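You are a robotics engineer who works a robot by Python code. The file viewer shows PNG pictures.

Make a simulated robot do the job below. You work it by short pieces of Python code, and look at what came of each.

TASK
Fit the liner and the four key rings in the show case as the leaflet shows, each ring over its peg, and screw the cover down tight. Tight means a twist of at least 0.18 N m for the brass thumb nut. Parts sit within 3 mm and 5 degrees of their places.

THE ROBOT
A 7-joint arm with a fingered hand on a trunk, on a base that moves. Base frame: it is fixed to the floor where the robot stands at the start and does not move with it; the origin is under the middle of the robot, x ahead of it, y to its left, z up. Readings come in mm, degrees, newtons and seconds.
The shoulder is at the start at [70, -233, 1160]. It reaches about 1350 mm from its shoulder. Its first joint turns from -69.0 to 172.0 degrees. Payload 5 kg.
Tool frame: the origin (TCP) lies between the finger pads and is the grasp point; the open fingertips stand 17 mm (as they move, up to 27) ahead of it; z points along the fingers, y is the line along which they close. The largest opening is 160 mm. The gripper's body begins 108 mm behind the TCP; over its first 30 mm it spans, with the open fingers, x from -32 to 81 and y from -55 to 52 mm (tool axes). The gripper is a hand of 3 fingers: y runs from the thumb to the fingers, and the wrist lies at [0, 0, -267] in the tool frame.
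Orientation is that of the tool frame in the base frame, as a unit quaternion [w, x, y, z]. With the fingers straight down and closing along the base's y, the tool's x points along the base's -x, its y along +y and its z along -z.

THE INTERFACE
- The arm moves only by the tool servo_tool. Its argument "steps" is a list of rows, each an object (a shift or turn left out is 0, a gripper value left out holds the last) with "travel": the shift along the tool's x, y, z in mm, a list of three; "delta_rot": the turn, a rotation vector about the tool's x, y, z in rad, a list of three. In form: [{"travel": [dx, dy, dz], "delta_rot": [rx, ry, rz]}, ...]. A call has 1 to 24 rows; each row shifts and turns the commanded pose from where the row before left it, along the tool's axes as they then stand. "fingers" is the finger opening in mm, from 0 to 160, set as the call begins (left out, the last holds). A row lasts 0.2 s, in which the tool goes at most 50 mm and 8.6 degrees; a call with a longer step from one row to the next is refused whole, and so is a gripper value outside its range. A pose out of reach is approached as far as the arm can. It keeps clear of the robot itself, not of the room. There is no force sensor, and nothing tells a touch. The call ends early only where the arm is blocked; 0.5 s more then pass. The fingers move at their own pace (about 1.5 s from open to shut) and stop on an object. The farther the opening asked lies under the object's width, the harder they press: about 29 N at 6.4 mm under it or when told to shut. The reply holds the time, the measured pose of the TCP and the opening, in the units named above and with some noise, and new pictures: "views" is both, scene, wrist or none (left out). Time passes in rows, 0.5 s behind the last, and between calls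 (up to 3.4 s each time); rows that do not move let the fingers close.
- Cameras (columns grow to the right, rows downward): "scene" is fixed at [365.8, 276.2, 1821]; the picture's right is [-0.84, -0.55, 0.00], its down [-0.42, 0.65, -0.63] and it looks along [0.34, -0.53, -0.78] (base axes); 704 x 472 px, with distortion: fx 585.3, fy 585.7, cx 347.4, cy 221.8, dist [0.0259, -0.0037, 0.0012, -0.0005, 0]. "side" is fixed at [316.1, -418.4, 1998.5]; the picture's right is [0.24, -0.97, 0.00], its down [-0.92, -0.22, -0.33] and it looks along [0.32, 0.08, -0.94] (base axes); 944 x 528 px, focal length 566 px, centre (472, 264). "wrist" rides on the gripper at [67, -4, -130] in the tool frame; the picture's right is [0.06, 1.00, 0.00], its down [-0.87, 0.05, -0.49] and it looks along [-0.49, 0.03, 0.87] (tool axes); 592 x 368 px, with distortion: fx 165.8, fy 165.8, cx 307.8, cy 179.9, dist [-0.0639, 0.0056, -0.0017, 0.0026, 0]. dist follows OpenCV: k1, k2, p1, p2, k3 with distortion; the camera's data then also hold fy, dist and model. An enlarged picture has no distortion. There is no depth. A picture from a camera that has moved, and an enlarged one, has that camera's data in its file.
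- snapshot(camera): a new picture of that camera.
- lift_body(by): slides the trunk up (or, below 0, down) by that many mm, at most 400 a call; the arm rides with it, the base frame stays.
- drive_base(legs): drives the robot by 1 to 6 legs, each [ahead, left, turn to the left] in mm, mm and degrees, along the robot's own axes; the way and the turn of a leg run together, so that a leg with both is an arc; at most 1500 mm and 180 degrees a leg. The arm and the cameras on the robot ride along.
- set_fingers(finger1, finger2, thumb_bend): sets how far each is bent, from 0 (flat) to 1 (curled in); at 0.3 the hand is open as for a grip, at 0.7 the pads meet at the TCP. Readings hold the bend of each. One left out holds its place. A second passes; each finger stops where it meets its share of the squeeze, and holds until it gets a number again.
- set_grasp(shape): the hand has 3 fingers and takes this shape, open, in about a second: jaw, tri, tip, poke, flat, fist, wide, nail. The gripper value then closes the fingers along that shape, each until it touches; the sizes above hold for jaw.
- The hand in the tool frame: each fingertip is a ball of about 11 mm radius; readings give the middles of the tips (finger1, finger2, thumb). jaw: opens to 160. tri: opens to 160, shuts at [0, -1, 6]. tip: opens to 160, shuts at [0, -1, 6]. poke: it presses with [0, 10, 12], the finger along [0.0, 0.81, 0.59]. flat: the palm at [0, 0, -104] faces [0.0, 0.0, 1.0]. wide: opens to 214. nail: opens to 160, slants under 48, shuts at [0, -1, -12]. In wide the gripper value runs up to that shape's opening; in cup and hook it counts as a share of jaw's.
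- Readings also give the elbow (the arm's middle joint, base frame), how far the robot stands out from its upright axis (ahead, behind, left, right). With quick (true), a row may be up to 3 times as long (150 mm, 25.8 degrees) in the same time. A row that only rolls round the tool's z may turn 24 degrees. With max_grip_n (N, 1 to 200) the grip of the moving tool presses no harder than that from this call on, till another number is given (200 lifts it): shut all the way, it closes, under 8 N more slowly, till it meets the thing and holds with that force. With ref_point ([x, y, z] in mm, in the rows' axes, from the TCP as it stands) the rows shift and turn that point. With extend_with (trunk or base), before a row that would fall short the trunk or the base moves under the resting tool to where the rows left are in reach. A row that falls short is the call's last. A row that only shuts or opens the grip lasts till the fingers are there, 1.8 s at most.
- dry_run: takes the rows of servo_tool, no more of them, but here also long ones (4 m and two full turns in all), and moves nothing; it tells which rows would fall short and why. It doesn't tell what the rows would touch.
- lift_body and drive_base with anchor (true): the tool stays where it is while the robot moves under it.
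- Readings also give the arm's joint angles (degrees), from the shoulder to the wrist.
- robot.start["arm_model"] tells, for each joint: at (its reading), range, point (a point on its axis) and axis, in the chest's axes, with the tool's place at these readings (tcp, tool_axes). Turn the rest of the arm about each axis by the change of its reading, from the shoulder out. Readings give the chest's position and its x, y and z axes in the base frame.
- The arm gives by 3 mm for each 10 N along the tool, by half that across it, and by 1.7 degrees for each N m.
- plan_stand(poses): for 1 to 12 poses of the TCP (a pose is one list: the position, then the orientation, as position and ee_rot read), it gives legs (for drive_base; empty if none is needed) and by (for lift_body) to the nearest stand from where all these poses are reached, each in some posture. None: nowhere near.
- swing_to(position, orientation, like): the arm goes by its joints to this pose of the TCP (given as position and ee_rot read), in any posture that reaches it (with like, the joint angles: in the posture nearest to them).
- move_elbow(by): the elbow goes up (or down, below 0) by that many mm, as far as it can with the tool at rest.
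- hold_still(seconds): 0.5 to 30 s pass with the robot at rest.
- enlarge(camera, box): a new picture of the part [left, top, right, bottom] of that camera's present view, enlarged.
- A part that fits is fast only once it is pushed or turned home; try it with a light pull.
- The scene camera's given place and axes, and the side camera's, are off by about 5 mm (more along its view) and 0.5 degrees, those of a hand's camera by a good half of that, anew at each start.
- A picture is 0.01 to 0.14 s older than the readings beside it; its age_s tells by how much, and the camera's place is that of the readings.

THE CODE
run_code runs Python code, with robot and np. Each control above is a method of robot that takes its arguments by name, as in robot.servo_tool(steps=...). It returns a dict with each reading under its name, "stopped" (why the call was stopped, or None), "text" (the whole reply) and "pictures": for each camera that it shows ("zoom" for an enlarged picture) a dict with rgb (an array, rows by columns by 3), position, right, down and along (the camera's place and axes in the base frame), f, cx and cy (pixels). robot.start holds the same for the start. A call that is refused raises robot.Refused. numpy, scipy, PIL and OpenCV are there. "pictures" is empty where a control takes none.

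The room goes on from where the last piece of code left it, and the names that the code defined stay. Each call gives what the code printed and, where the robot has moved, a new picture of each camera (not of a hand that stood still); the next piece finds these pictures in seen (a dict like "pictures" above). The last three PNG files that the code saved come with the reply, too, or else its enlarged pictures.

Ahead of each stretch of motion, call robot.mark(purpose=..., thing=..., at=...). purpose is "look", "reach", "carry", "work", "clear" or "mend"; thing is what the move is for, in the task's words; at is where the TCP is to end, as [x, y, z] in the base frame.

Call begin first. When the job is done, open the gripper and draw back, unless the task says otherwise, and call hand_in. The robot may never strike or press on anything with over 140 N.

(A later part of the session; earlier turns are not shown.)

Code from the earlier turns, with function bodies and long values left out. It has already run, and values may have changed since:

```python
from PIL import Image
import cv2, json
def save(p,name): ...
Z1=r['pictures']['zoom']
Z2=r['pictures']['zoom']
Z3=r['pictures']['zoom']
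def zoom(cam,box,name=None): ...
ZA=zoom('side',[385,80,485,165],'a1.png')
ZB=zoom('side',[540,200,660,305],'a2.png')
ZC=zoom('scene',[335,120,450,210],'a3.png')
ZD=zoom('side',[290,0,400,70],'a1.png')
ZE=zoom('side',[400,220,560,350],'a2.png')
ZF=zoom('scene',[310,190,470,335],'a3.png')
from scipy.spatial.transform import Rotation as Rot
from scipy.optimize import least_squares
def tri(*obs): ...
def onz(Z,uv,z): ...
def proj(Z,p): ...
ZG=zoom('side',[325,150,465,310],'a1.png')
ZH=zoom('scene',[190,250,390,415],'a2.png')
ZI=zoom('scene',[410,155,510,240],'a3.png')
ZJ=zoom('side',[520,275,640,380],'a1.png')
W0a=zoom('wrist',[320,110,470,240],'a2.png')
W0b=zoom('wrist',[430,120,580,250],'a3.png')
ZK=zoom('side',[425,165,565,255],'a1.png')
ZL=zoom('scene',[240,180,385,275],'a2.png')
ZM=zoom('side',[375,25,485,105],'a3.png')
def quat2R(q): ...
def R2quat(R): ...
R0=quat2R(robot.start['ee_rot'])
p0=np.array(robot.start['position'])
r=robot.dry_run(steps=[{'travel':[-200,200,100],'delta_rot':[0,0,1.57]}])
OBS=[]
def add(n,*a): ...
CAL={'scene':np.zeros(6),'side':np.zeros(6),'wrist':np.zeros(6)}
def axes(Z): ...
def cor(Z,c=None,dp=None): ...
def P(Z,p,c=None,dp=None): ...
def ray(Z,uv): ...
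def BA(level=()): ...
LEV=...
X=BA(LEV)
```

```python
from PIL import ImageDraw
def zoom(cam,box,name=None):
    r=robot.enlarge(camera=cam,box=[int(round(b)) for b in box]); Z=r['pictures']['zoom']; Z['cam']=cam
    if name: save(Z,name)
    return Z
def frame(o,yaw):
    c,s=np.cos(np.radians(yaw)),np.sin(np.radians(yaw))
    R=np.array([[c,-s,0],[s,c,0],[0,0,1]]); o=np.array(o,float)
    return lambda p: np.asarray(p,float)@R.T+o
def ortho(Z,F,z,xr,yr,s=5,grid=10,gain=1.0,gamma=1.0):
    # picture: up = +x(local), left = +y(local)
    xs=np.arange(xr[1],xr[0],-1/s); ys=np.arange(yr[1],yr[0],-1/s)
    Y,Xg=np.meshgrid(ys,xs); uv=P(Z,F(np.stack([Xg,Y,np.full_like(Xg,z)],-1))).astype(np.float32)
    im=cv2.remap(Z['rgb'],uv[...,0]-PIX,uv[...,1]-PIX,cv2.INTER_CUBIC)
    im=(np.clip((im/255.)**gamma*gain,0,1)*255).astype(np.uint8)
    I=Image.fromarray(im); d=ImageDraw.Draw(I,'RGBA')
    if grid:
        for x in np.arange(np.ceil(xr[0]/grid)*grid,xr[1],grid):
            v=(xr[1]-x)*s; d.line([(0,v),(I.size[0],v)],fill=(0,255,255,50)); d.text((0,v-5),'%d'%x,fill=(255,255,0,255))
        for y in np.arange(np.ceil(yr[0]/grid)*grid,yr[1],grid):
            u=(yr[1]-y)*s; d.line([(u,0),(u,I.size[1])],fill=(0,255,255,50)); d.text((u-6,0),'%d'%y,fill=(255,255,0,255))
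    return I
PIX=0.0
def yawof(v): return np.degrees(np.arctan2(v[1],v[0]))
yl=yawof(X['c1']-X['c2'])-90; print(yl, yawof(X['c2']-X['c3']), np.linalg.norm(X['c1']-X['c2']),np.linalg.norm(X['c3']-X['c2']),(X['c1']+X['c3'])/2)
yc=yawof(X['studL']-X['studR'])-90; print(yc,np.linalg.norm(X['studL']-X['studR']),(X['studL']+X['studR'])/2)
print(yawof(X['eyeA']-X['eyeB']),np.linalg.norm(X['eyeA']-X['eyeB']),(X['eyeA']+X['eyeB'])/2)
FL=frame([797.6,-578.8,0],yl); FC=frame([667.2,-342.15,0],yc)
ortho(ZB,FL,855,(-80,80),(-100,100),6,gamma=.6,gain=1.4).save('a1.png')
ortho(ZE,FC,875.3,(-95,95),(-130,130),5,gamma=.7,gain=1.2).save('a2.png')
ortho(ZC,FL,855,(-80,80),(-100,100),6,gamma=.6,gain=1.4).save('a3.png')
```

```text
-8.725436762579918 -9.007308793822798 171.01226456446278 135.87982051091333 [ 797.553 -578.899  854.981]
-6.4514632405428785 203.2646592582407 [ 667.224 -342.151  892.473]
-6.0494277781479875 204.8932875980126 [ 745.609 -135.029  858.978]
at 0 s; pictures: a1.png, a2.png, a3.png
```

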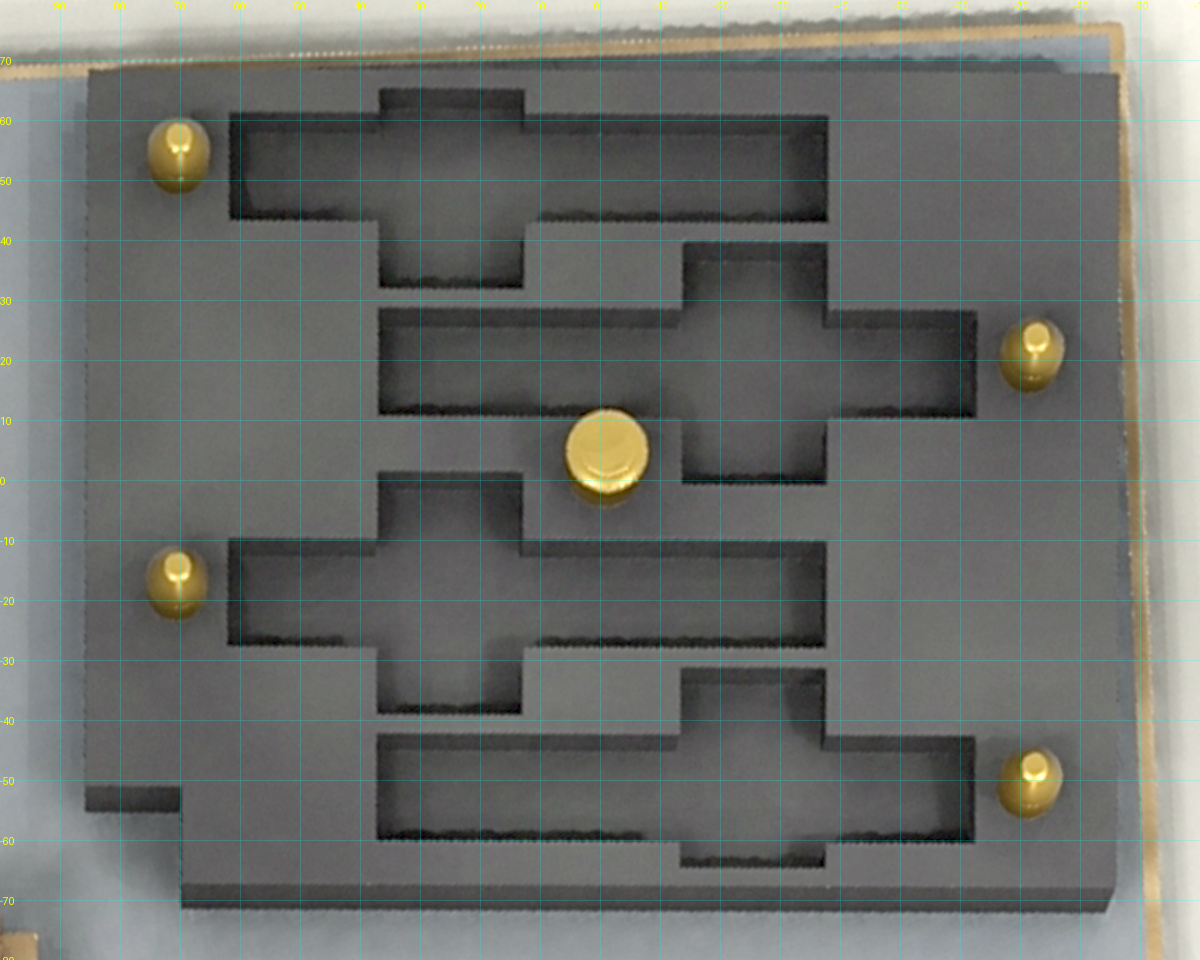

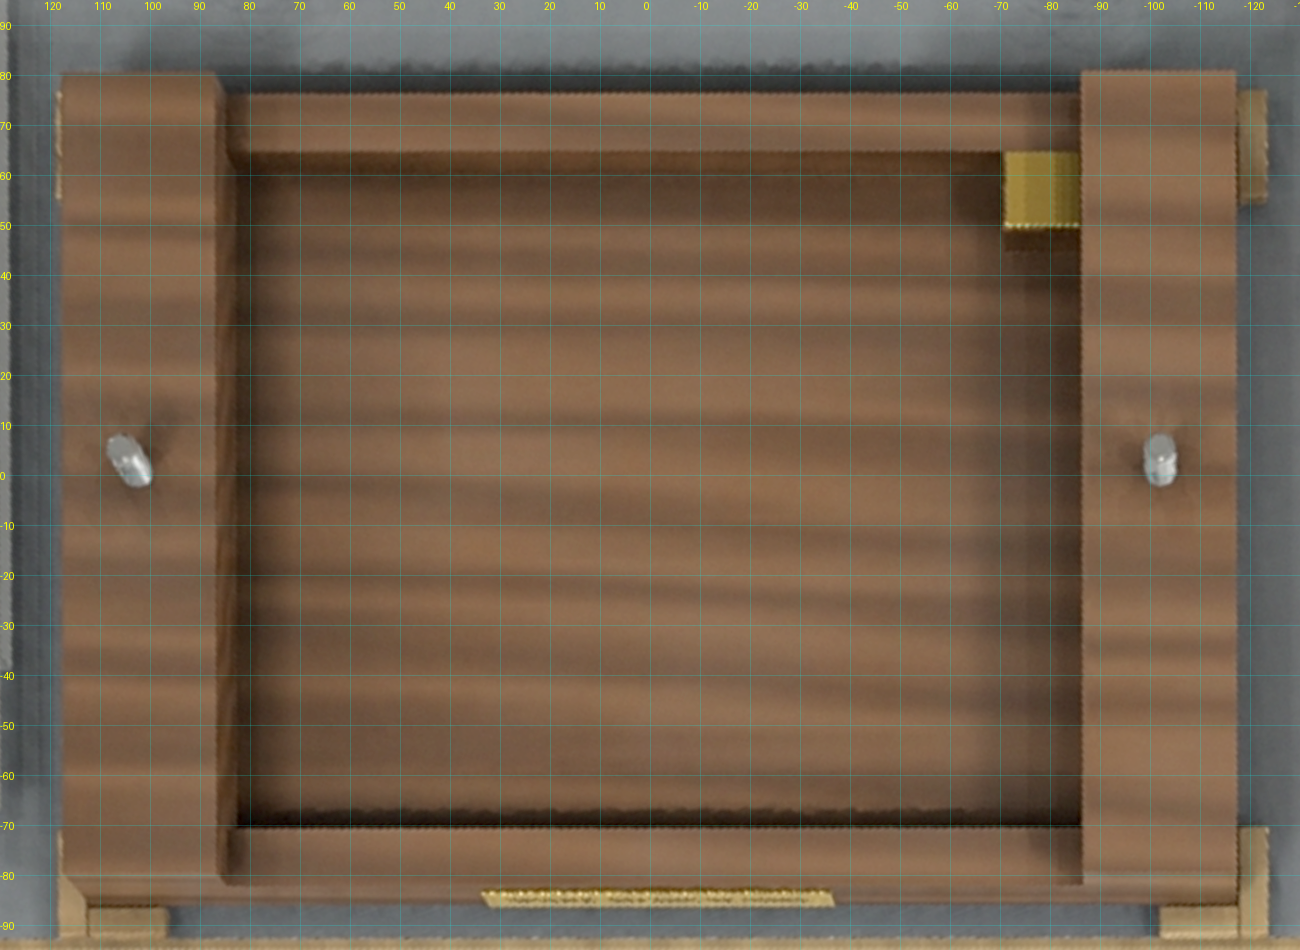

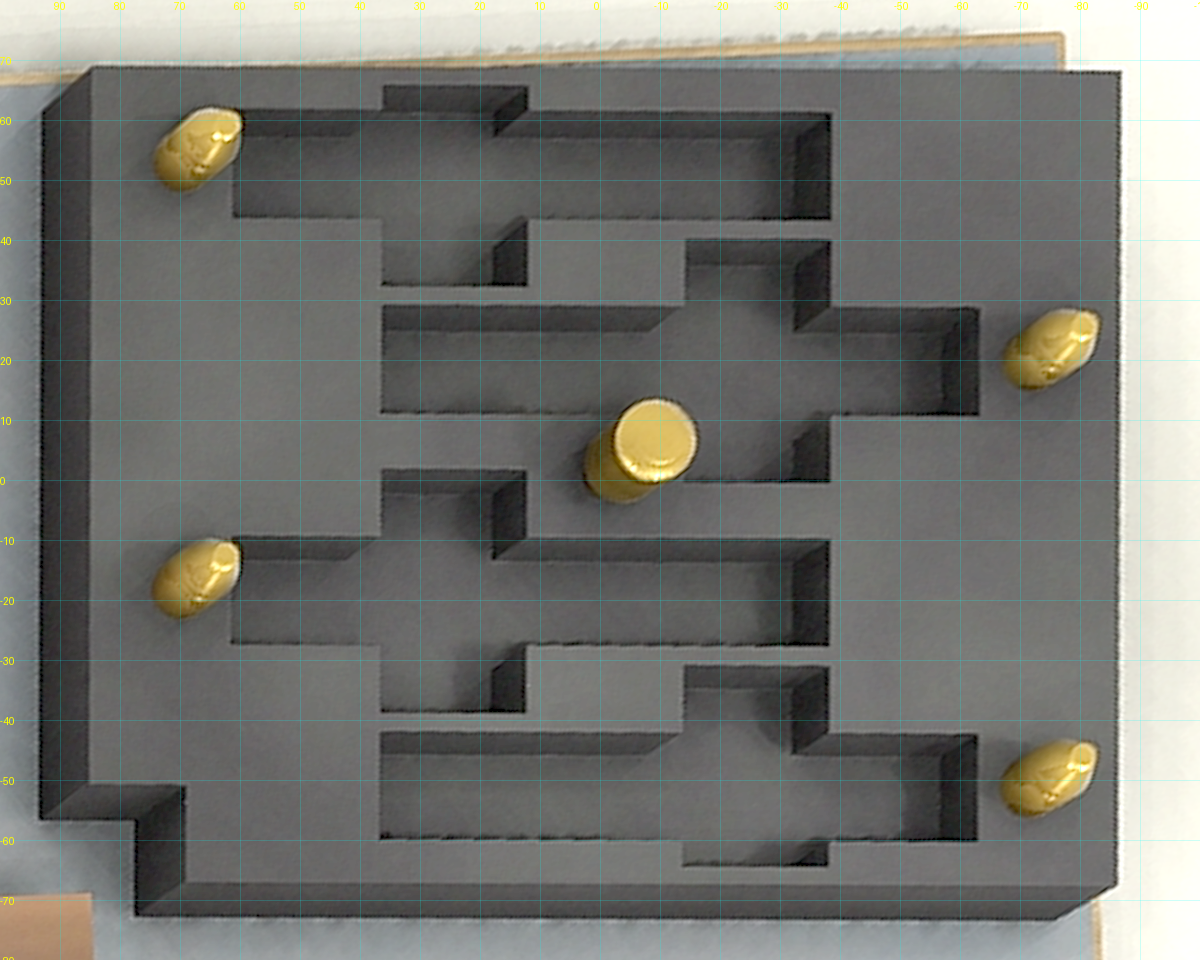

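```python
PIX=0.5
def zoom_at(cam,p,half=None,name=None,base=None):
    B=base or seen[cam]; B=dict(B); B['cam']=cam; B.pop('M',None)
    uv=P(B,p); H,W=B['rgb'].shape[:2]; k=half or 6
    w,h=W/k/2,H/k/2
    u=np.clip(uv[0],w,W-w); v=np.clip(uv[1],h,H-h)
    return zoom(cam,[u-w,v-h,u+w,v+h],name)
def fimg(Z):
    if 'F' not in Z: Z['F']=(Z['rgb'].astype(np.float32)/255.)**0.8
    return Z['F']
def measure(Z,p0,p1,rng=4.0,minc=0.012,t0=0.0,t1=1.0):
    a,b=P(Z,p0+(p1-p0)*t0),P(Z,p0+(p1-p0)*t1); L=np.linalg.norm(b-a)
    H,W=Z['rgb'].shape[:2]
    if L<6 or min(a[0],b[0])<rng+2 or min(a[1],b[1])<rng+2 or max(a[0],b[0])>W-rng-2 or max(a[1],b[1])>H-rng-2: return None
    d=(b-a)/L; n=np.array([-d[1],d[0]]); ts=np.linspace(0,1,int(L)+1); ss=np.arange(-rng-2,rng+2.01,0.25)
    G=a+ts[:,None,None]*(b-a)+ss[None,:,None]*n
    im=cv2.remap(fimg(Z),(G[...,0]-PIX).astype(np.float32),(G[...,1]-PIX).astype(np.float32),cv2.INTER_LINEAR).mean(0)
    from scipy.ndimage import gaussian_filter1d
    g=np.linalg.norm(gaussian_filter1d(im,2.5,axis=0,order=1),axis=1)*4/np.sqrt(3)
    ok=np.abs(ss)<=rng; i=np.argmax(np.where(ok,g,0))
    if g[i]<minc or not(g[i]>=g[i-1] and g[i]>=g[i+1]): return None
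    s=ss[i]+0.25*0.5*(g[i-1]-g[i+1])/(g[i-1]-2*g[i]+g[i+1]-1e-12)
    return (a+b)/2+s*n,g[i]
def lres(Z,p0,p1,uv,c=None,dp=None):
    a,b=P(Z,np.array([p0,p1]),c,dp); d=(b-a)/np.linalg.norm(b-a); return (uv-a)@np.array([-d[1],d[0]])
def pose6(q):
    R=Rot.from_euler('z',q[3],degrees=True).as_matrix()
    if len(q)>4: R=Rot.from_rotvec(np.radians([q[4],q[5],0])).as_matrix()@R
    return lambda p: np.asarray(p,float)@R.T+np.array(q[:3])
# liner in its own frame (origin: middle of the top; as it lies now: notch at -x,+y)
LD=dict(a=67.8,b=85.8,xo=52.0,xi=19.4,w=8.85,e1=62.0,e2=37.3,c1=13.0,c2=37.2,cw=20.0,co=64.8,t=12.0,nx=51.0,ny=69.8)
def liner_segs(D):
    a,b=D['a'],D['b'];S=[]
    def sx(y,x0,x1,z=0): S.append(([x0,y,z],[x1,y,z]))
    def sy(x,y0,y1,z=0): S.append(([x,y0,z],[x,y1,z]))
    sy(a,-b+2,b-2);sy(-a,-b+2,D['ny']-2);sx(b,-D['nx']+2,a-2);sx(-b,-a+2,a-2)
    sy(-D['nx'],D['ny']+2,b-2);sx(D['ny'],-a+2,-D['nx']-2)
    for x,s in ((D['xo'],1),(D['xi'],-1),(-D['xi'],1),(-D['xo'],-1)):
        w=D['w']
        sx(s*D['e1'],x-w+2,x+w-2); sx(-s*D['e2'],x-w+2,x+w-2)
        for k in (1,-1):
            sy(x+k*w,s*(D['c2']+2),s*(D['e1']-2)); 
            if abs(x+k*w)<12: sy(x+k*w,-s*(D['e2']-2),-s*18)
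            else: sy(x+k*w,-s*(D['e2']-2),s*(D['c1']-2))
            xx=x+k*D['cw']
            if abs(xx)<66: sy(xx,s*(D['c1']+2),s*(D['c2']-2))
    return np.array(S,float)
CD=dict(a=68.7,b=86.7,A=80.5,B=117.5,hw=12.0)
def case_segs(D):
    a,b,A,B,h=D['a'],D['b'],D['A'],D['B'],D['hw'];S=[]
    for s in (1,-1):
        S+=[([-A+2,s*b,0],[A-2,s*b,0]),([-A+2,s*B,0],[A-2,s*B,0]),([A,s*(b+2),0],[A,s*(B-2),0]),([-A,s*(b+2),0],[-A,s*(B-2),0])]
        S+=[([s*a,-b+18,-h],[s*a,b-14,-h])]
    S+=[([A,-b+14,-h],[A,b-14,-h])]
    return np.array(S,float)
def collect(Z,S,rng=4,piece=25,minc=0.012,vis=None):
    out=[]
    for i,(p0,p1) in enumerate(S):
        n=max(1,int(round(np.linalg.norm(p1-p0)/piece)))
        for k in range(n):
            if vis is not None and not(vis(Z,p0+(p1-p0)*k/n) and vis(Z,p0+(p1-p0)*(k+1)/n) and vis(Z,p0+(p1-p0)*(k+.5)/n)): continue
            m=measure(Z,p0,p1,rng,minc,k/n,(k+1)/n)
            if m is not None: out.append((Z,i,m[0]))
    return out
def fit_obj(views,segf,D,q,free=(),rngs=(4,2.5),fixq=(),vis=None,verbose=True,minc=0.012,piece=25):
    q=np.array(q,float);D=dict(D);iq=[i for i in range(len(q)) if i not in fixq]
    for rng in rngs:
        S=pose6(q)(segf(D)); M=sum([collect(Z,S,rng,vis=vis,minc=minc,piece=piece) for Z in views],[])
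        def un(x):
            qq=q.copy();qq[iq]=x[:len(iq)];DD=dict(D);DD.update(zip(free,x[len(iq):]));return qq,DD
        def f(x):
            qq,DD=un(x);S=pose6(qq)(segf(DD))
            return np.r_[[lres(Z,*S[i],uv) for Z,i,uv in M],[(DD[k]-D[k])*0.05 for k in free]]
        s=least_squares(f,np.r_[q[iq],[D[k] for k in free]],loss='cauchy',f_scale=0.5)
        q,D=un(s.x)
    r=s.fun[:len(M)]
    if verbose: print('n',len(M),'med|r|',np.median(abs(r)).round(2),'inl',(abs(r)<1).mean().round(2),'q',q.round(2),{k:round(D[k],2) for k in free})
    return q,D,M
def overlay(Z,S,M=None,gamma=0.7,sc=1.5):
    im=((Z['rgb']/255.)**gamma*255).astype(np.uint8); I=Image.fromarray(im).resize((int(im.shape[1]*sc),int(im.shape[0]*sc)),Image.BICUBIC); d=ImageDraw.Draw(I,'RGBA')
    for p0,p1 in S:
        a,b=P(Z,np.array([p0,p1]))*sc; d.line([tuple(a),tuple(b)],fill=(0,255,0,140))
    for Zm,i,uv in (M or []):
        if Zm is Z: d.ellipse([uv[0]*sc-2,uv[1]*sc-2,uv[0]*sc+2,uv[1]*sc+2],outline=(255,0,0,255))
    return I
V0={}
for nm,p in dict(liner=[797,-579,855],caseL=[675,-280,870],caseR=[660,-405,870],cover=[745,-135,859],coverA=[810,-140,859],coverB=[680,-128,859],pink=[890,-245,850],teal=[810,-318,850],red=[820,-435,850],yellow=[625,-520,850],nuts=[615,-593,855]).items():
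    for cam in ('scene','side'): V0[nm,cam]=zoom_at(cam,p)
qL,LD,ML=fit_obj([ZB,ZC,V0['liner','scene'],V0['liner','side']],liner_segs,LD,[797.9,-579,855,-8.85],free=('a','b','xo','xi','w','e1','e2','c1','c2','cw','nx','ny'))
qC,CD,MC=fit_obj([ZE,ZF]+[V0[k,c] for k in('caseL','caseR') for c in('scene','side')],case_segs,CD,[667.6,-342,875.3,-6.45],free=('a','b','A','B','hw'))
overlay(ZC,pose6(qL)(liner_segs(LD)),ML).save('a1.png'); overlay(ZF,pose6(qC)(case_segs(CD)),MC).save('a2.png'); overlay(ZE,pose6(qC)(case_segs(CD)),MC).save('a3.png')
```

```text
n 233 med|r| 0.14 inl 0.97 q [ 797.64 -579.29  855.43   -8.99] {'a': np.float64(67.94), 'b': np.float64(85.99), 'xo': np.float64(51.67), 'xi': np.float64(19.27), 'w': np.float64(9.03), 'e1': np.float64(62.33), 'e2': np.float64(37.45), 'c1': np.float64(13.0), 'c2': np.float64(37.2), 'cw': np.float64(20.29), 'nx': np.float64(51.72), 'ny': np.float64(69.55)}
n 196 med|r| 0.11 inl 0.96 q [ 667.49 -342.3   876.28   -6.38] {'a': np.float64(68.38), 'b': np.float64(86.56), 'A': np.float64(80.01), 'B': np.float64(117.34), 'hw': np.float64(12.12)}
at 0 s; pictures: a1.png, a2.png, a3.png
```

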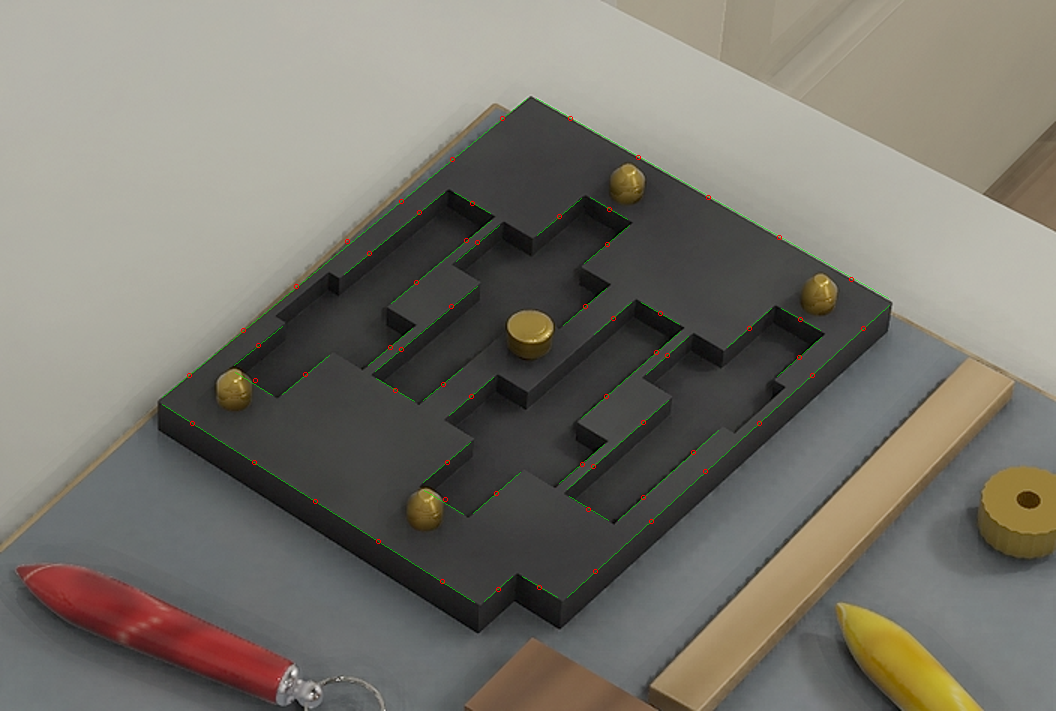

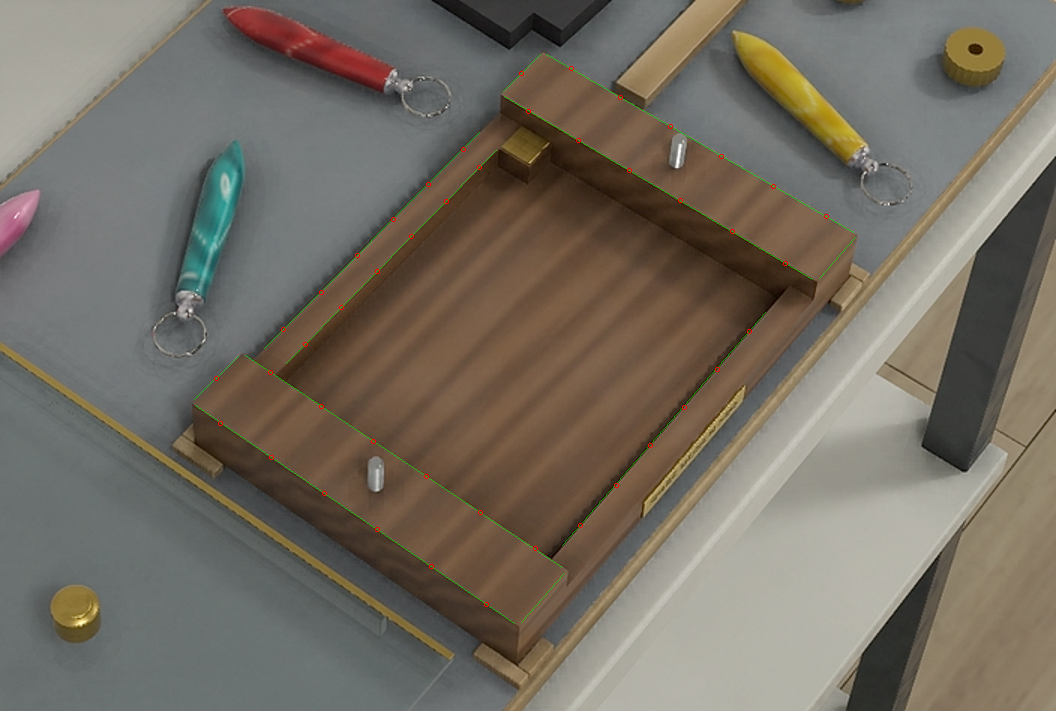

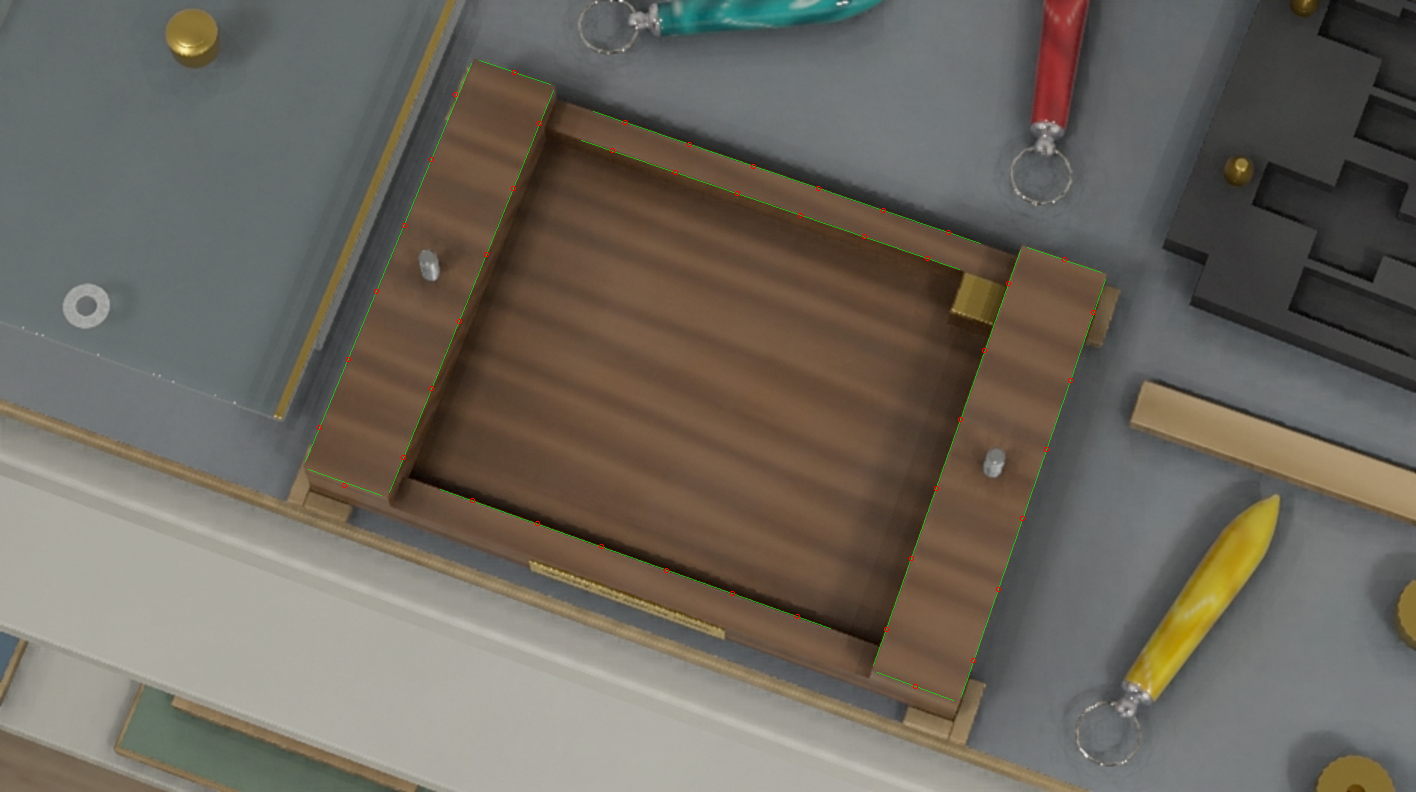

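```python
RD=np.diag([-1.,1.,-1.])
def Rz(a): return Rot.from_euler('z',a,degrees=True).as_matrix()
def Rpsi(psi): return Rz(psi)@RD
CMD={'p':np.array(robot.start['position'],float),'psi':0.0,'T':np.eye(3)}
LOG=[]
def show(r):
    R=quat2R(r['ee_rot']); psi=yawof(-R[:,0]); tilt=np.degrees(R[:2,2])
    print('t',r['t'],'pos',r['position'],'cmd',CMD['p'].round(1),'psi %.2f/%.2f'%(psi,CMD['psi']),'tilt',tilt.round(2),'w',r['width'],'stop',r['stopped'])
    print('  tips',r['fingertips'],'bend',r['bend'],'q',r['joint angles'])
    LOG.append((dict(CMD),r)); global LAST; LAST=r
def rows_from(poses,start=None):
    p,R=start or (CMD['p'],CMD['T']@Rpsi(CMD['psi'])); rows=[]
    for p2,R2 in poses:
        rows.append({'travel':(R.T@(p2-p)).tolist(),'delta_rot':Rot.from_matrix(R.T@R2).as_rotvec().tolist()}); p,R=p2,R2
    return rows
def path(way,v=45,w=8.4,blend=0):
    # way: list of (p,psi[,v]); straight pieces, evenly cut
    out=[];p,psi=CMD['p'],CMD['psi']
    for it in way:
        p2=np.array(it[0],float);psi2=it[1];vv=it[2] if len(it)>2 else v
        n=max(1,int(np.ceil(max(np.linalg.norm(p2-p)/vv,abs(psi2-psi)/w))))
        out+=[(p+(p2-p)*k/n,psi+(psi2-psi)*k/n) for k in range(1,n+1)];p,psi=p2,psi2
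    return out
def run(pp,dry=False,**kw):
    if dry:
        r=robot.dry_run(steps=rows_from([(p,CMD['T']@Rpsi(a)) for p,a in pp]));print(r['text']);return r
    while pp:
        ch,pp=pp[:24],pp[24:]
        r=robot.servo_tool(steps=rows_from([(p,CMD['T']@Rpsi(a)) for p,a in ch]),**kw)
        CMD['p'],CMD['psi']=ch[-1]; show(r)
        if r['stopped']: print('STOPPED',r['text']);break
    return r
def go(way,dry=False,v=45,w=8.4,**kw): return run(path(way,v,w),dry,**kw)
# reach check of the liner's whole way
r=robot.dry_run(steps=rows_from([(np.array(p,float),Rpsi(a)) for p,a in [([797,-579,960],81),([797,-579,875],81),([797,-579,930],81),([730,-460,930],-8),([667,-342,930],-96.4),([667,-342,880],-96.4),([890,-240,930],-94),([890,-240,860],-94),([750,-300,930],-5),([615,-370,870],83.6)]]));print(r['text'])
robot.mark(purpose='reach',thing='liner',at=[797.6,-579.3,875])
r=robot.set_grasp(shape='tri'); show(r)
r=go([([797.6,-579.3,965],81.0)],fingers=34,views='wrist')
Wp=r['pictures']['wrist'];R=quat2R(r['ee_rot']);print(R.T@(Wp['position']-r['position']),R.T@Wp['right'],R.T@Wp['along'])
```

```text
would fall short: row 7, 8, 9 (row 7: joint 1, 2 at its end (1 is at the shoulder); short by 28.0 mm and 0.0 degrees; another posture of the arm reaches the last pose; with extend_with the robot looks for a place from which the rows are in reach)
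fingertips at the last pose, as now bent (base frame): [[523.0, -373.0, 864.0], [526.0, -344.0, 864.0], [705.0, -379.0, 866.0]]
t 0.9 pos [559.2, -782.1, 1091.3] cmd [ 559.1 -782.5 1091.1] psi 0.11/0.00 tilt [-0.11 -0.  ] w 159.5 stop None
  tips [[15.2, 89.4, 6.9], [-14.8, 90.4, 6.6], [-0.2, -92.7, 5.6]] bend [0.3, 0.3, 0.3] q [-3.6, 122.8, -0.3, 92.4, -83.8, 32.3, 5.2]
t 4.0 pos [796.7, -577.1, 966.2] cmd [ 797.6 -579.3  965. ] psi 81.08/81.00 tilt [ 0.07 -0.09] w 34.6 stop None
  tips [[15.0, 26.9, 6.6], [-15.1, 27.1, 5.8], [0.1, -29.6, 4.7]] bend [0.62, 0.62, 0.61] q [-39.4, 138.2, 19.7, 88.5, -59.7, 35.4, -47.2]
[  66.828   -6.31  -130.404] [0.061 0.998 0.002] [-0.489  0.028  0.872]
at 4 s; pictures: scene, wrist, side
```

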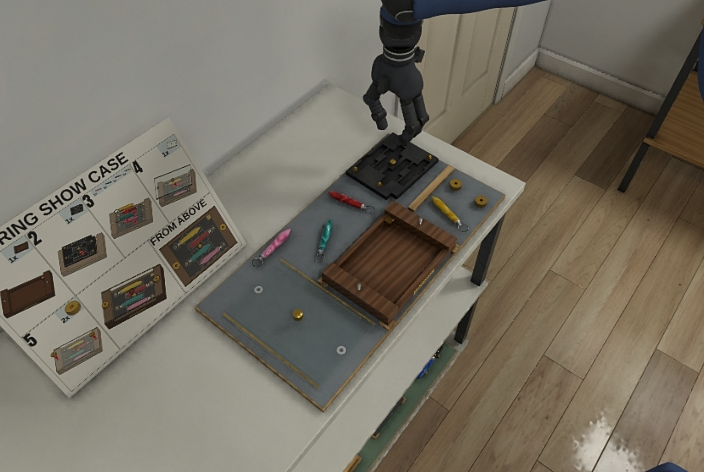

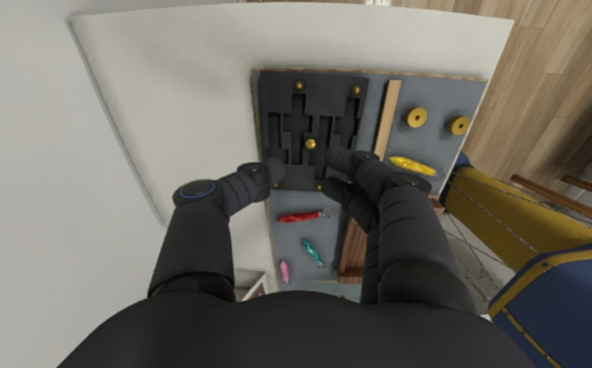

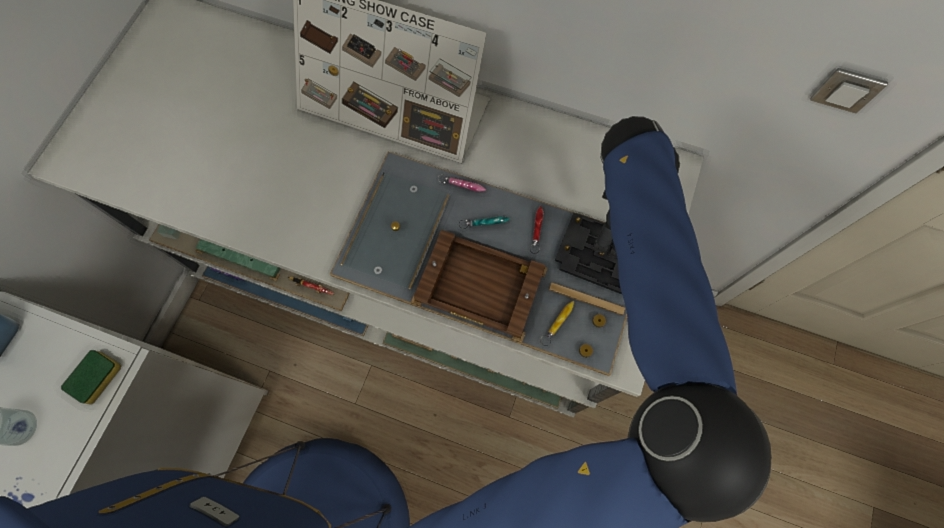

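```python
H1=zoom('scene',[340,60,457,175],'a1.png')
W1a=zoom('wrist',[230,60,400,210],'a2.png')
W1b=zoom('wrist',[240,70,490,300],'a3.png')
print(LAST['text'])
for Z in(W1a,W1b): print({k:v for k,v in Z.items() if k!='rgb'})
```

```text
t: 4.0
position: [796.7, -577.1, 966.2]
ee_rot: [0.0, -0.65, 0.76, -0.001]
width: 34.6
shape: tri
bend: [0.62, 0.62, 0.61]
fingertips: [[15.0, 26.9, 6.6], [-15.1, 27.1, 5.8], [0.1, -29.6, 4.7]]
joint angles: [-39.4, 138.2, 19.7, 88.5, -59.7, 35.4, -47.2]
elbow: [369.9, -597.3, 1466.9]
joints allow a turn about the tool's z of: [230.0, -130.0]
trunk travel left (down, up): [-550.0, 390.0]
robot x, y, heading: [-1.5, 1.2, -0.1]
stands out: [878.0, 280.0, 280.0, 700.0]
chest position: [4.7, -5.4, 1158.3]
chest axes: [[1.0, 0.0002, -0.0041], [-0.0002, 1.0, 0.0051], [0.0041, -0.0051, 1.0]]
{'position': array([ 792.4, -643.9, 1096.7]), 'right': array([-0.996,  0.095, -0.004]), 'down': array([0.081, 0.869, 0.489]), 'along': array([ 0.05 ,  0.486, -0.872]), 'f': 395.3, 'cx': 278.9, 'cy': 299.8, 'age_s': 0.119, 'cam': 'wrist'}
{'position': array([ 792.4, -643.9, 1096.7]), 'right': array([-0.996,  0.095, -0.004]), 'down': array([0.081, 0.869, 0.489]), 'along': array([ 0.05 ,  0.486, -0.872]), 'f': 241.2, 'cx': 200.1, 'cy': 176.0, 'age_s': 0.119, 'cam': 'wrist'}
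at 4 s; pictures: a1.png, a2.png, a3.png
```

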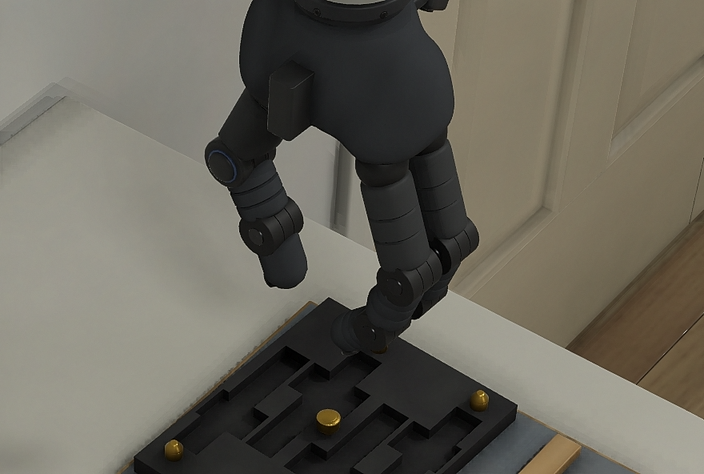

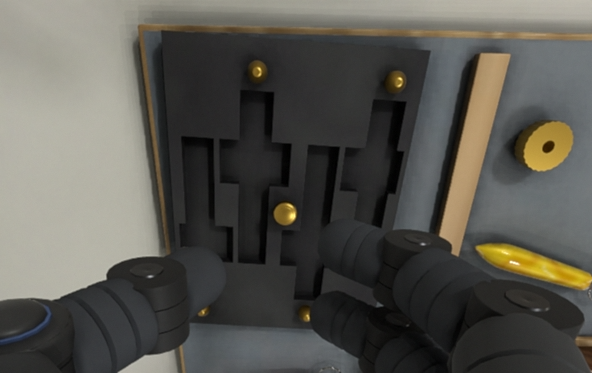

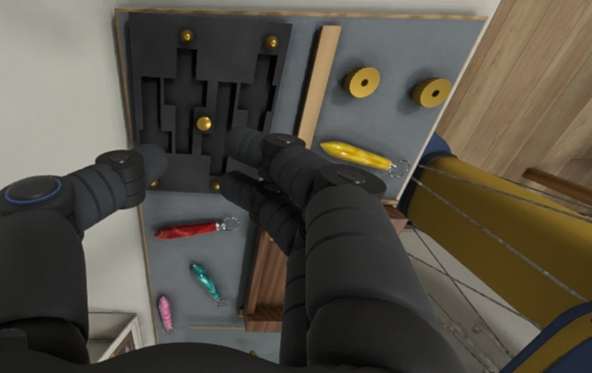

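```python
CAM_T=np.array([67.,-4.,-130.])
_r=np.array([0.0620,0.9981,0.0]);_a=np.array([-0.489,0.030,0.872])
Mw=RD.T@axes(W0a)   # wrist camera axes in the tool frame
def tool_of(Z,raw=True):
    R=axes(Z)@Mw.T; return np.array(Z['position'])-R@CAM_T,R
def tag(Z,key,tips=None):
    Z['key']=key; Z['tips']=np.array(tips if tips is not None else LAST['fingertips']); Z['tool']=tool_of(Z); return Z
for Z in (W0a,W0b): tag(Z,'w0',robot.start['fingertips'])
for Z in (W1a,W1b): tag(Z,'w1')
print(W0a['tool'],W1a['tool'])
def hand_caps(tips):
    C=[]
    for c,s in zip(tips,(1,1,-1)):
        j1=c+[0,s*28,-20]; j2=j1+[0,s*17,-42]; j3=np.array([c[0],s*42,-115.])
        C+=[(c,j1,13,18),(j1,j2,18,20),(j2,j3,20,20)]
    C+=[(np.array([5,-30,-135.]),np.array([5,30,-135.]),34,34)]
    return C
def hand_mask(Z,tool=None,tips=None):
    p,R=tool or Z['tool']; m=np.zeros(Z['rgb'].shape[:2],np.uint8); pos,M=cor(Z)
    from scipy.spatial import ConvexHull
    rs=np.random.RandomState(0).randn(80,3); rs/=np.linalg.norm(rs,axis=1)[:,None]
    for a,b,ra,rb in hand_caps(Z['tips'] if tips is None else tips):
        pts=np.r_[a+rs*ra,b+rs*rb]@R.T+p; pts=pts[((pts-pos)@M[:,2])>5]
        if len(pts)<4: continue
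        uv=np.clip(P(Z,pts),-5000,5000); cv2.fillConvexPoly(m,uv[ConvexHull(uv).vertices].astype(np.int32),1)
    return m
def vis(Z,p):
    if 'tool' not in Z: return True
    if 'mask' not in Z: Z['mask']=hand_mask(Z)
    u,v=P(Z,p); H,W=Z['mask'].shape
    return 0<=u<W and 0<=v<H and not Z['mask'][int(v),int(u)]
def showmask(Z):
    vis(Z,np.zeros(3)); im=((Z['rgb']/255.)**0.7*255).astype(np.uint8).copy()
    cs,_=cv2.findContours(Z['mask'],cv2.RETR_LIST,cv2.CHAIN_APPROX_NONE); cv2.drawContours(im,cs,-1,(255,0,255),1); return im
def circ(c,r,n=24,R=np.eye(3)):
    t=np.linspace(0,2*np.pi,n+1); q=np.c_[np.cos(t),np.sin(t),0*t]*r@R.T+c; return np.stack([q[:-1],q[1:]],1)
def ballsegs(Z,c,r=11):
    pos,M=cor(Z); d=c-pos; L=np.linalg.norm(d); d/=L; e=np.cross(d,[1,0,0.1]); e/=np.linalg.norm(e)
    return circ(c-d*r*r/L,r*np.sqrt(1-r*r/L/L),24,np.c_[e,np.cross(d,e),d])
def tipsegs(Z,tool=None,tips=None):
    p,R=tool or Z['tool']; return np.concatenate([ballsegs(Z,p+R@c) for c in (Z['tips'] if tips is None else tips)])
q1,_,M1=fit_obj([W1a],liner_segs,LD,qL,vis=vis,rngs=(5,3),piece=15)
overlay(W1a,np.r_[pose6(qL)(liner_segs(LD)),tipsegs(W1a)],M1,sc=2).save('a1.png')
Image.fromarray(showmask(W1b)).save('a2.png')
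overlay(H1,tipsegs(H1,W1a['tool'],W1a['tips']),sc=2,gamma=.5).save('a3.png')
```

```text
(array([ 561.5, -782.3, 1090.6]), array([[-1., -0.,  0.],
       [ 0.,  1.,  0.],
       [ 0., -0., -1.]])) (array([ 799.402, -577.333,  966.604]), array([[-0.156, -0.988,  0.004],
       [-0.988,  0.156, -0.002],
       [ 0.001, -0.004, -1.   ]]))
n 45 med|r| 0.09 inl 0.84 q [ 796.55 -579.11  859.81   -8.96] {}
at 4 s; pictures: a1.png, a2.png, a3.png
```

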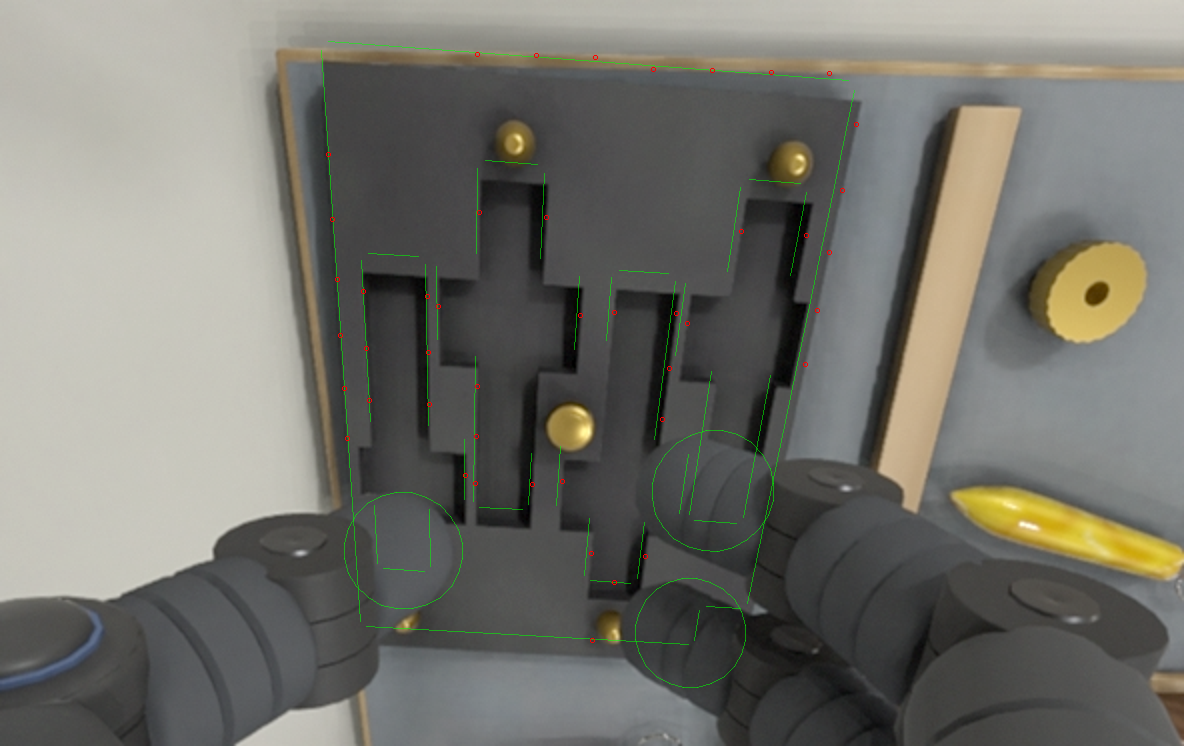

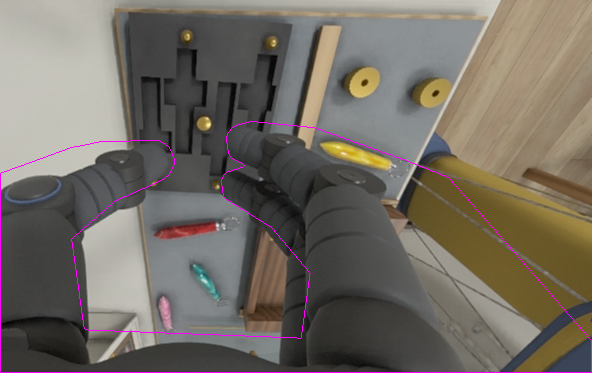

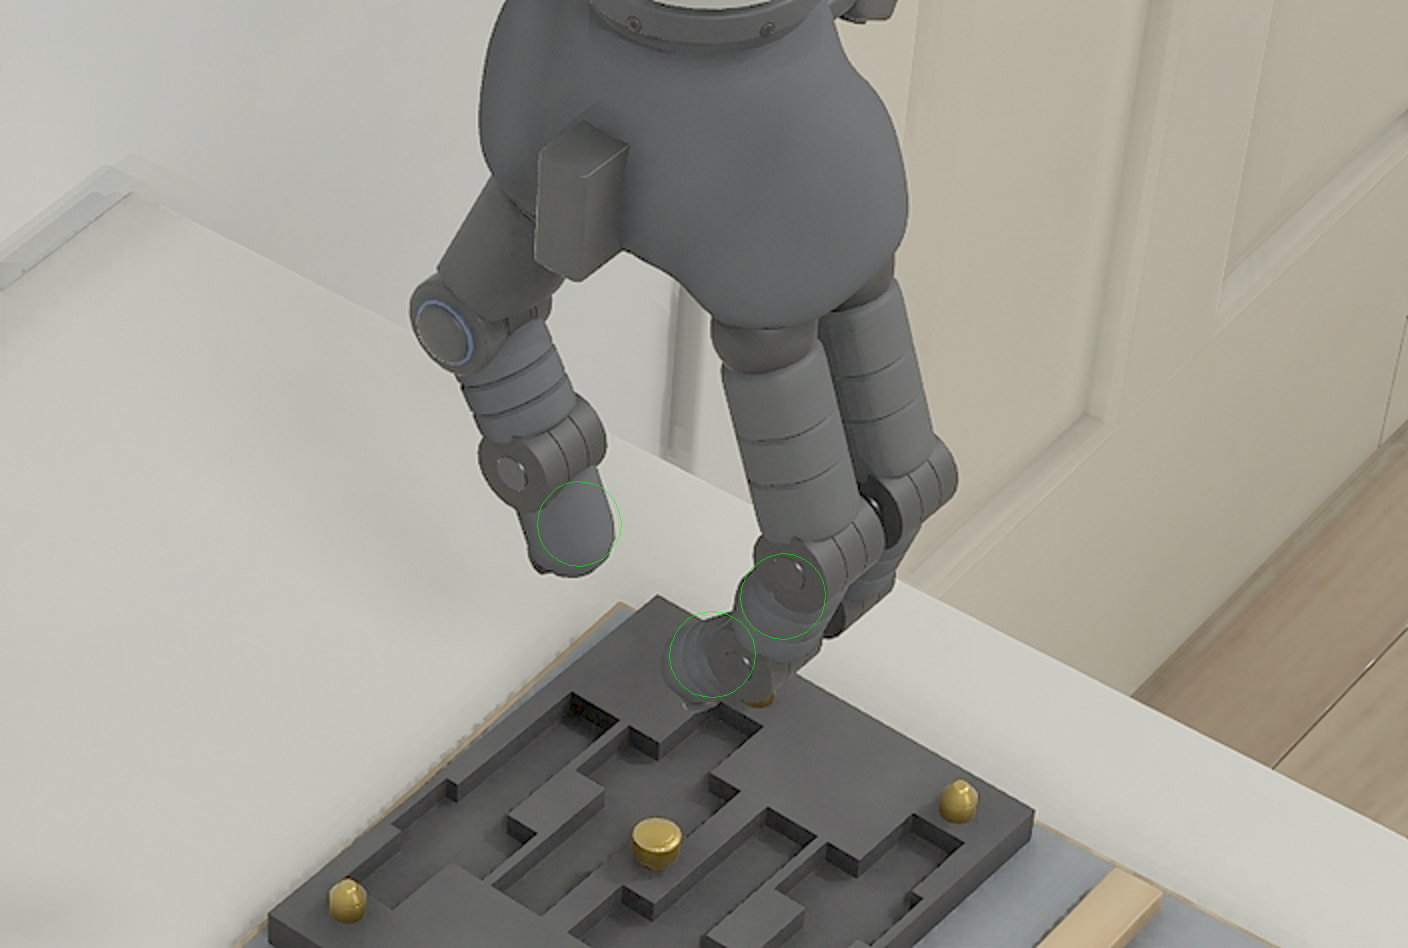

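```python
add('lknob',W1a,(285,213.5)); add('nut1',W1a,(548.5,146.5),W1b,(364.5,82.5)); add('nut2',W1b,(434,93))
add('c2',W1a,(162,31)); add('c3',W1a,(429,51)); add('tipY',W1a,(476,247)); add('ringY',W1b,(400,169)); add('ringR',W1b,(231,224)); add('tipR',W1b,(154,235))
add('tipT',W1b,(192,263)); add('tipP',W1b,(163,295))
# drop doubtful hand-picked corners
OBS=[o for o in OBS if o[0] not in('Lfo','Lfi','Lni','Lno','Rfi','Rfo','Rno','Rni','c1','c4','c5')]
OBS=[(n,Z,uv,1.5 if n[:3] in('mat','stu','tip') or n[0]=='c' and len(n)==2 else 0.7) for n,Z,uv,s in OBS]
LEV=[('nut1','nut2'),('eyeA','eyeB'),('studL','studR'),('c2','c3'),('matNR','matNL','matFL'),('ringY','ringP','ringT','ringR')]
OBJ={'liner0':np.array(qL),'case':np.array(qC)}
LOBS={}   # (object, id of view) -> (Z, segments in the object's frame, uv)
def addlines(obj,segs,Z,M):
    m=[(segs[i],uv) for Zm,i,uv in M if Zm is Z]
    if m: LOBS[obj,id(Z)]=(Z,np.array([a for a,b in m]),np.array([b for a,b in m]))
def relines(obj,segs,views,rng=3,piece=20,minc=0.012):
    for Z in views: addlines(obj,segs,Z,collect(Z,pose6(OBJ[obj])(segs),rng,piece,minc,vis))
TOBS=[(W1a,W1a['tool'],W1a['tips'][2],(196.5,275.5),1.5),(W1a,W1a['tool'],W1a['tips'][0],(349,249),1.5),(W1a,W1a['tool'],W1a['tips'][1],(338.5,318),1.5),(H1,W1a['tool'],W1a['tips'][2],(285.5,267.5),1.5)]
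DP={}
def lr(Z,S,uv,c=None,dp=None):
    a=P(Z,S[:,0],c,dp);b=P(Z,S[:,1],c,dp);d=b-a;d/=np.linalg.norm(d,axis=1)[:,None];e=uv-a
    return e[:,1]*d[:,0]-e[:,0]*d[:,1]
def BA2(verbose=True,spos=0.3,srot=0.06):
    global X
    names=sorted(set(o[0] for o in OBS)); cams=['scene','side','wrist']; objs=sorted(set(k[0] for k in LOBS))
    allZ=[o[1] for o in OBS]+[v[0] for v in LOBS.values()]+[t[0] for t in TOBS]
    keys=sorted(set(Z['key'] for Z in allZ if 'key' in Z))
    sig={'scene':np.r_[4,4,8,[np.radians(.4)]*3],'side':np.r_[4,4,8,[np.radians(.4)]*3],'wrist':np.r_[2.5,2.5,4,[np.radians(.3)]*3]}
    sd=np.r_[[spos]*3,[np.radians(srot)]*3]
    x0=[CAL[c] for c in cams]+[X[n] if n in X else tri(*[(o[1],o[2]) for o in OBS if o[0]==n])[0] for n in names]+[OBJ[o] for o in objs]+[DP.get(k,np.zeros(6)) for k in keys]
    cut=np.cumsum([len(a) for a in x0])[:-1]
    def un(x):
        it=iter(np.split(x,cut)); return [{k:next(it) for k in L} for L in(cams,names,objs,keys)]
    z6=np.zeros(6)
    def rob(r): return np.sign(r)*np.sqrt(4*np.log1p(r*r/4))
    def f(x):
        C,XX,O,D=un(x); dp=lambda Z:D.get(Z.get('key'),z6)
        r=[rob((P(Z,XX[n],C[Z['cam']],dp(Z))-uv)/s) for n,Z,uv,s in OBS]
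        r+=[rob(lr(Z,pose6(O[k[0]])(S),uv,C[Z['cam']],dp(Z))/0.5) for k,(Z,S,uv) in LOBS.items()]
        r+=[(P(Z,t[0]+t[1]@c,C[Z['cam']],z6)-uv)/s for Z,t,c,uv,s in TOBS]
        r+=[C[c]/sig[c] for c in cams]+[D[k]/sd for k in keys]
        for g in LEV:
            z=np.array([XX[n][2] for n in g]); r.append((z-z.mean())/0.2)
        return np.concatenate(r)
    s=least_squares(f,np.concatenate(x0),x_scale='jac',max_nfev=25)
    C,XX,O,D=un(s.x); CAL.update(C); X.update(XX); OBJ.update(O); DP.update(D)
    for Z in allZ:
        if 'key' in Z: Z['dp']=DP[Z['key']]
    if verbose:
        for n in names: print(n,X[n].round(1),[np.linalg.norm(P(Z,X[n])-uv).round(1).item() for m,Z,uv,_ in OBS if m==n])
    for c in cams: print(c,CAL[c][:3].round(2),np.degrees(CAL[c][3:]).round(3))
    for o in objs: print(o,OBJ[o].round(2),[np.median(abs(lr(Z,pose6(OBJ[o])(S),uv))).round(2).item() for k,(Z,S,uv) in LOBS.items() if k[0]==o])
    for k in keys: print(k,DP[k][:3].round(2),np.degrees(DP[k][3:]).round(3))
    print('tips',[(P(Z,t[0]+t[1]@c,None,z6)-uv).round(1).tolist() for Z,t,c,uv,s in TOBS]); return s
SL=liner_segs(LD);SC=case_segs(CD)
LV=[ZB,ZC,V0['liner','scene'],V0['liner','side']];CV=[ZE,ZF]+[V0[k,c] for k in('caseL','caseR') for c in('scene','side')]
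relines('liner0',SL,LV,2.5);relines('case',SC,CV,2.5)
BA2(False)
relines('liner0',SL,[W1a,W0a],3,15);relines('case',SC,[W0b],2.5,15)
s=BA2()
overlay(W1a,np.r_[pose6(OBJ['liner0'])(SL),tipsegs(W1a)],sc=2).save('a1.png')
overlay(W0b,pose6(OBJ['case'])(SC),sc=2).save('a2.png')
overlay(H1,tipsegs(H1,W1a['tool'],W1a['tips']),sc=2,gamma=.5).save('a3.png')
```

```text
scene [0.09 0.61 0.91] [0.054 0.055 0.559]
side [-7.08  0.17 -9.41] [ 0.193 -0.191 -0.239]
wrist [ 1.14 -0.6  -3.3 ] [-0.021  0.138 -0.15 ]
case [ 663.76 -340.42  882.39   -6.29] [0.1, 0.07, 0.09, 0.07, 0.12, 0.08]
liner0 [ 794.12 -577.2   861.96   -8.9 ] [0.13, 0.13, 0.17, 0.11]
w0 [ 0.04 -0.04  0.11] [ 0.009 -0.02  -0.012]
w1 [-0.01 -0.07 -0.04] [-0.019 -0.006  0.011]
tips [[1.6, 1.6], [-0.7, -0.9], [-0.4, -0.9], [0.3, -1.3]]
c2 [ 848.6 -671.4  862.1] [3.1, 0.8, 1.7, 0.7]
c3 [ 715.  -650.5  862. ] [1.7, 0.8, 4.7, 0.8]
cknob [ 741.7 -132.7  886.2] [0.5, 0.4, 0.5, 0.1]
eyeA [ 843.7 -143.1  866.5] [0.4, 0.0, 0.7]
eyeB [ 640.3 -121.7  866.4] [0.1, 0.1, 0.4]
lknob [ 795.1 -576.4  873.6] [0.4, 0.3, 0.8, 1.1]
matFL [930.7 -54.5 849.3] [0.9, 1.1]
matNL [611.7 -21.  849.4] [1.8, 2.0, 0.8]
matNR [ 543.  -641.3  849.3] [0.5, 0.8, 2.9]
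nut1 [ 645.8 -598.9  864.6] [0.6, 0.6, 1.0, 0.5, 0.2]
nut2 [ 578.  -583.3  864.4] [0.5, 0.4, 0.9, 0.8]
ringP [ 890.  -197.4  857.2] [0.1, 0.1]
ringR [ 771.9 -436.   857.2] [0.2, 0.1, 0.4]
ringT [ 791.2 -271.8  857.2] [0.2, 0.3]
ringY [ 579.8 -499.6  857.2] [0.7, 1.3, 0.6, 0.7]
studL [ 675.6 -238.5  898.9] [0.8, 0.2, 2.1]
studR [ 653.  -440.8  898.9] [1.0, 0.4, 1.0, 2.4]
tipP [ 883.4 -300.2  859.4] [0.3, 0.3, 0.9]
tipR [ 874.6 -428.4  859.6] [0.7, 0.5, 0.8]
tipT [ 827.1 -368.8  859.5] [0.7, 0.8, 1.8]
tipY [ 674.6 -539.3  859.7] [0.3, 0.2, 0.6]
scene [-0.99  0.62  0.45] [0.068 0.059 0.568]
side [-7.15 -0.6  -9.67] [ 0.206 -0.209 -0.235]
wrist [ 0.51 -1.03 -3.48] [-0.153  0.213 -0.11 ]
case [ 664.55 -339.78  882.97   -6.29] [0.09, 0.07, 0.1, 0.07, 0.13, 0.07, 0.18]
liner0 [ 794.82 -576.51  862.68   -8.9 ] [0.13, 0.13, 0.16, 0.12, 0.19, 0.2]
w0 [-0.22 -0.29  0.37] [-0.009 -0.024  0.021]
w1 [ 0.11  0.14 -0.34] [-0.024 -0.016 -0.038]
tips [[2.7, 1.9], [0.4, -0.7], [0.5, -0.9], [2.0, -0.6]]
at 4 s; pictures: a1.png, a2.png, a3.png
```

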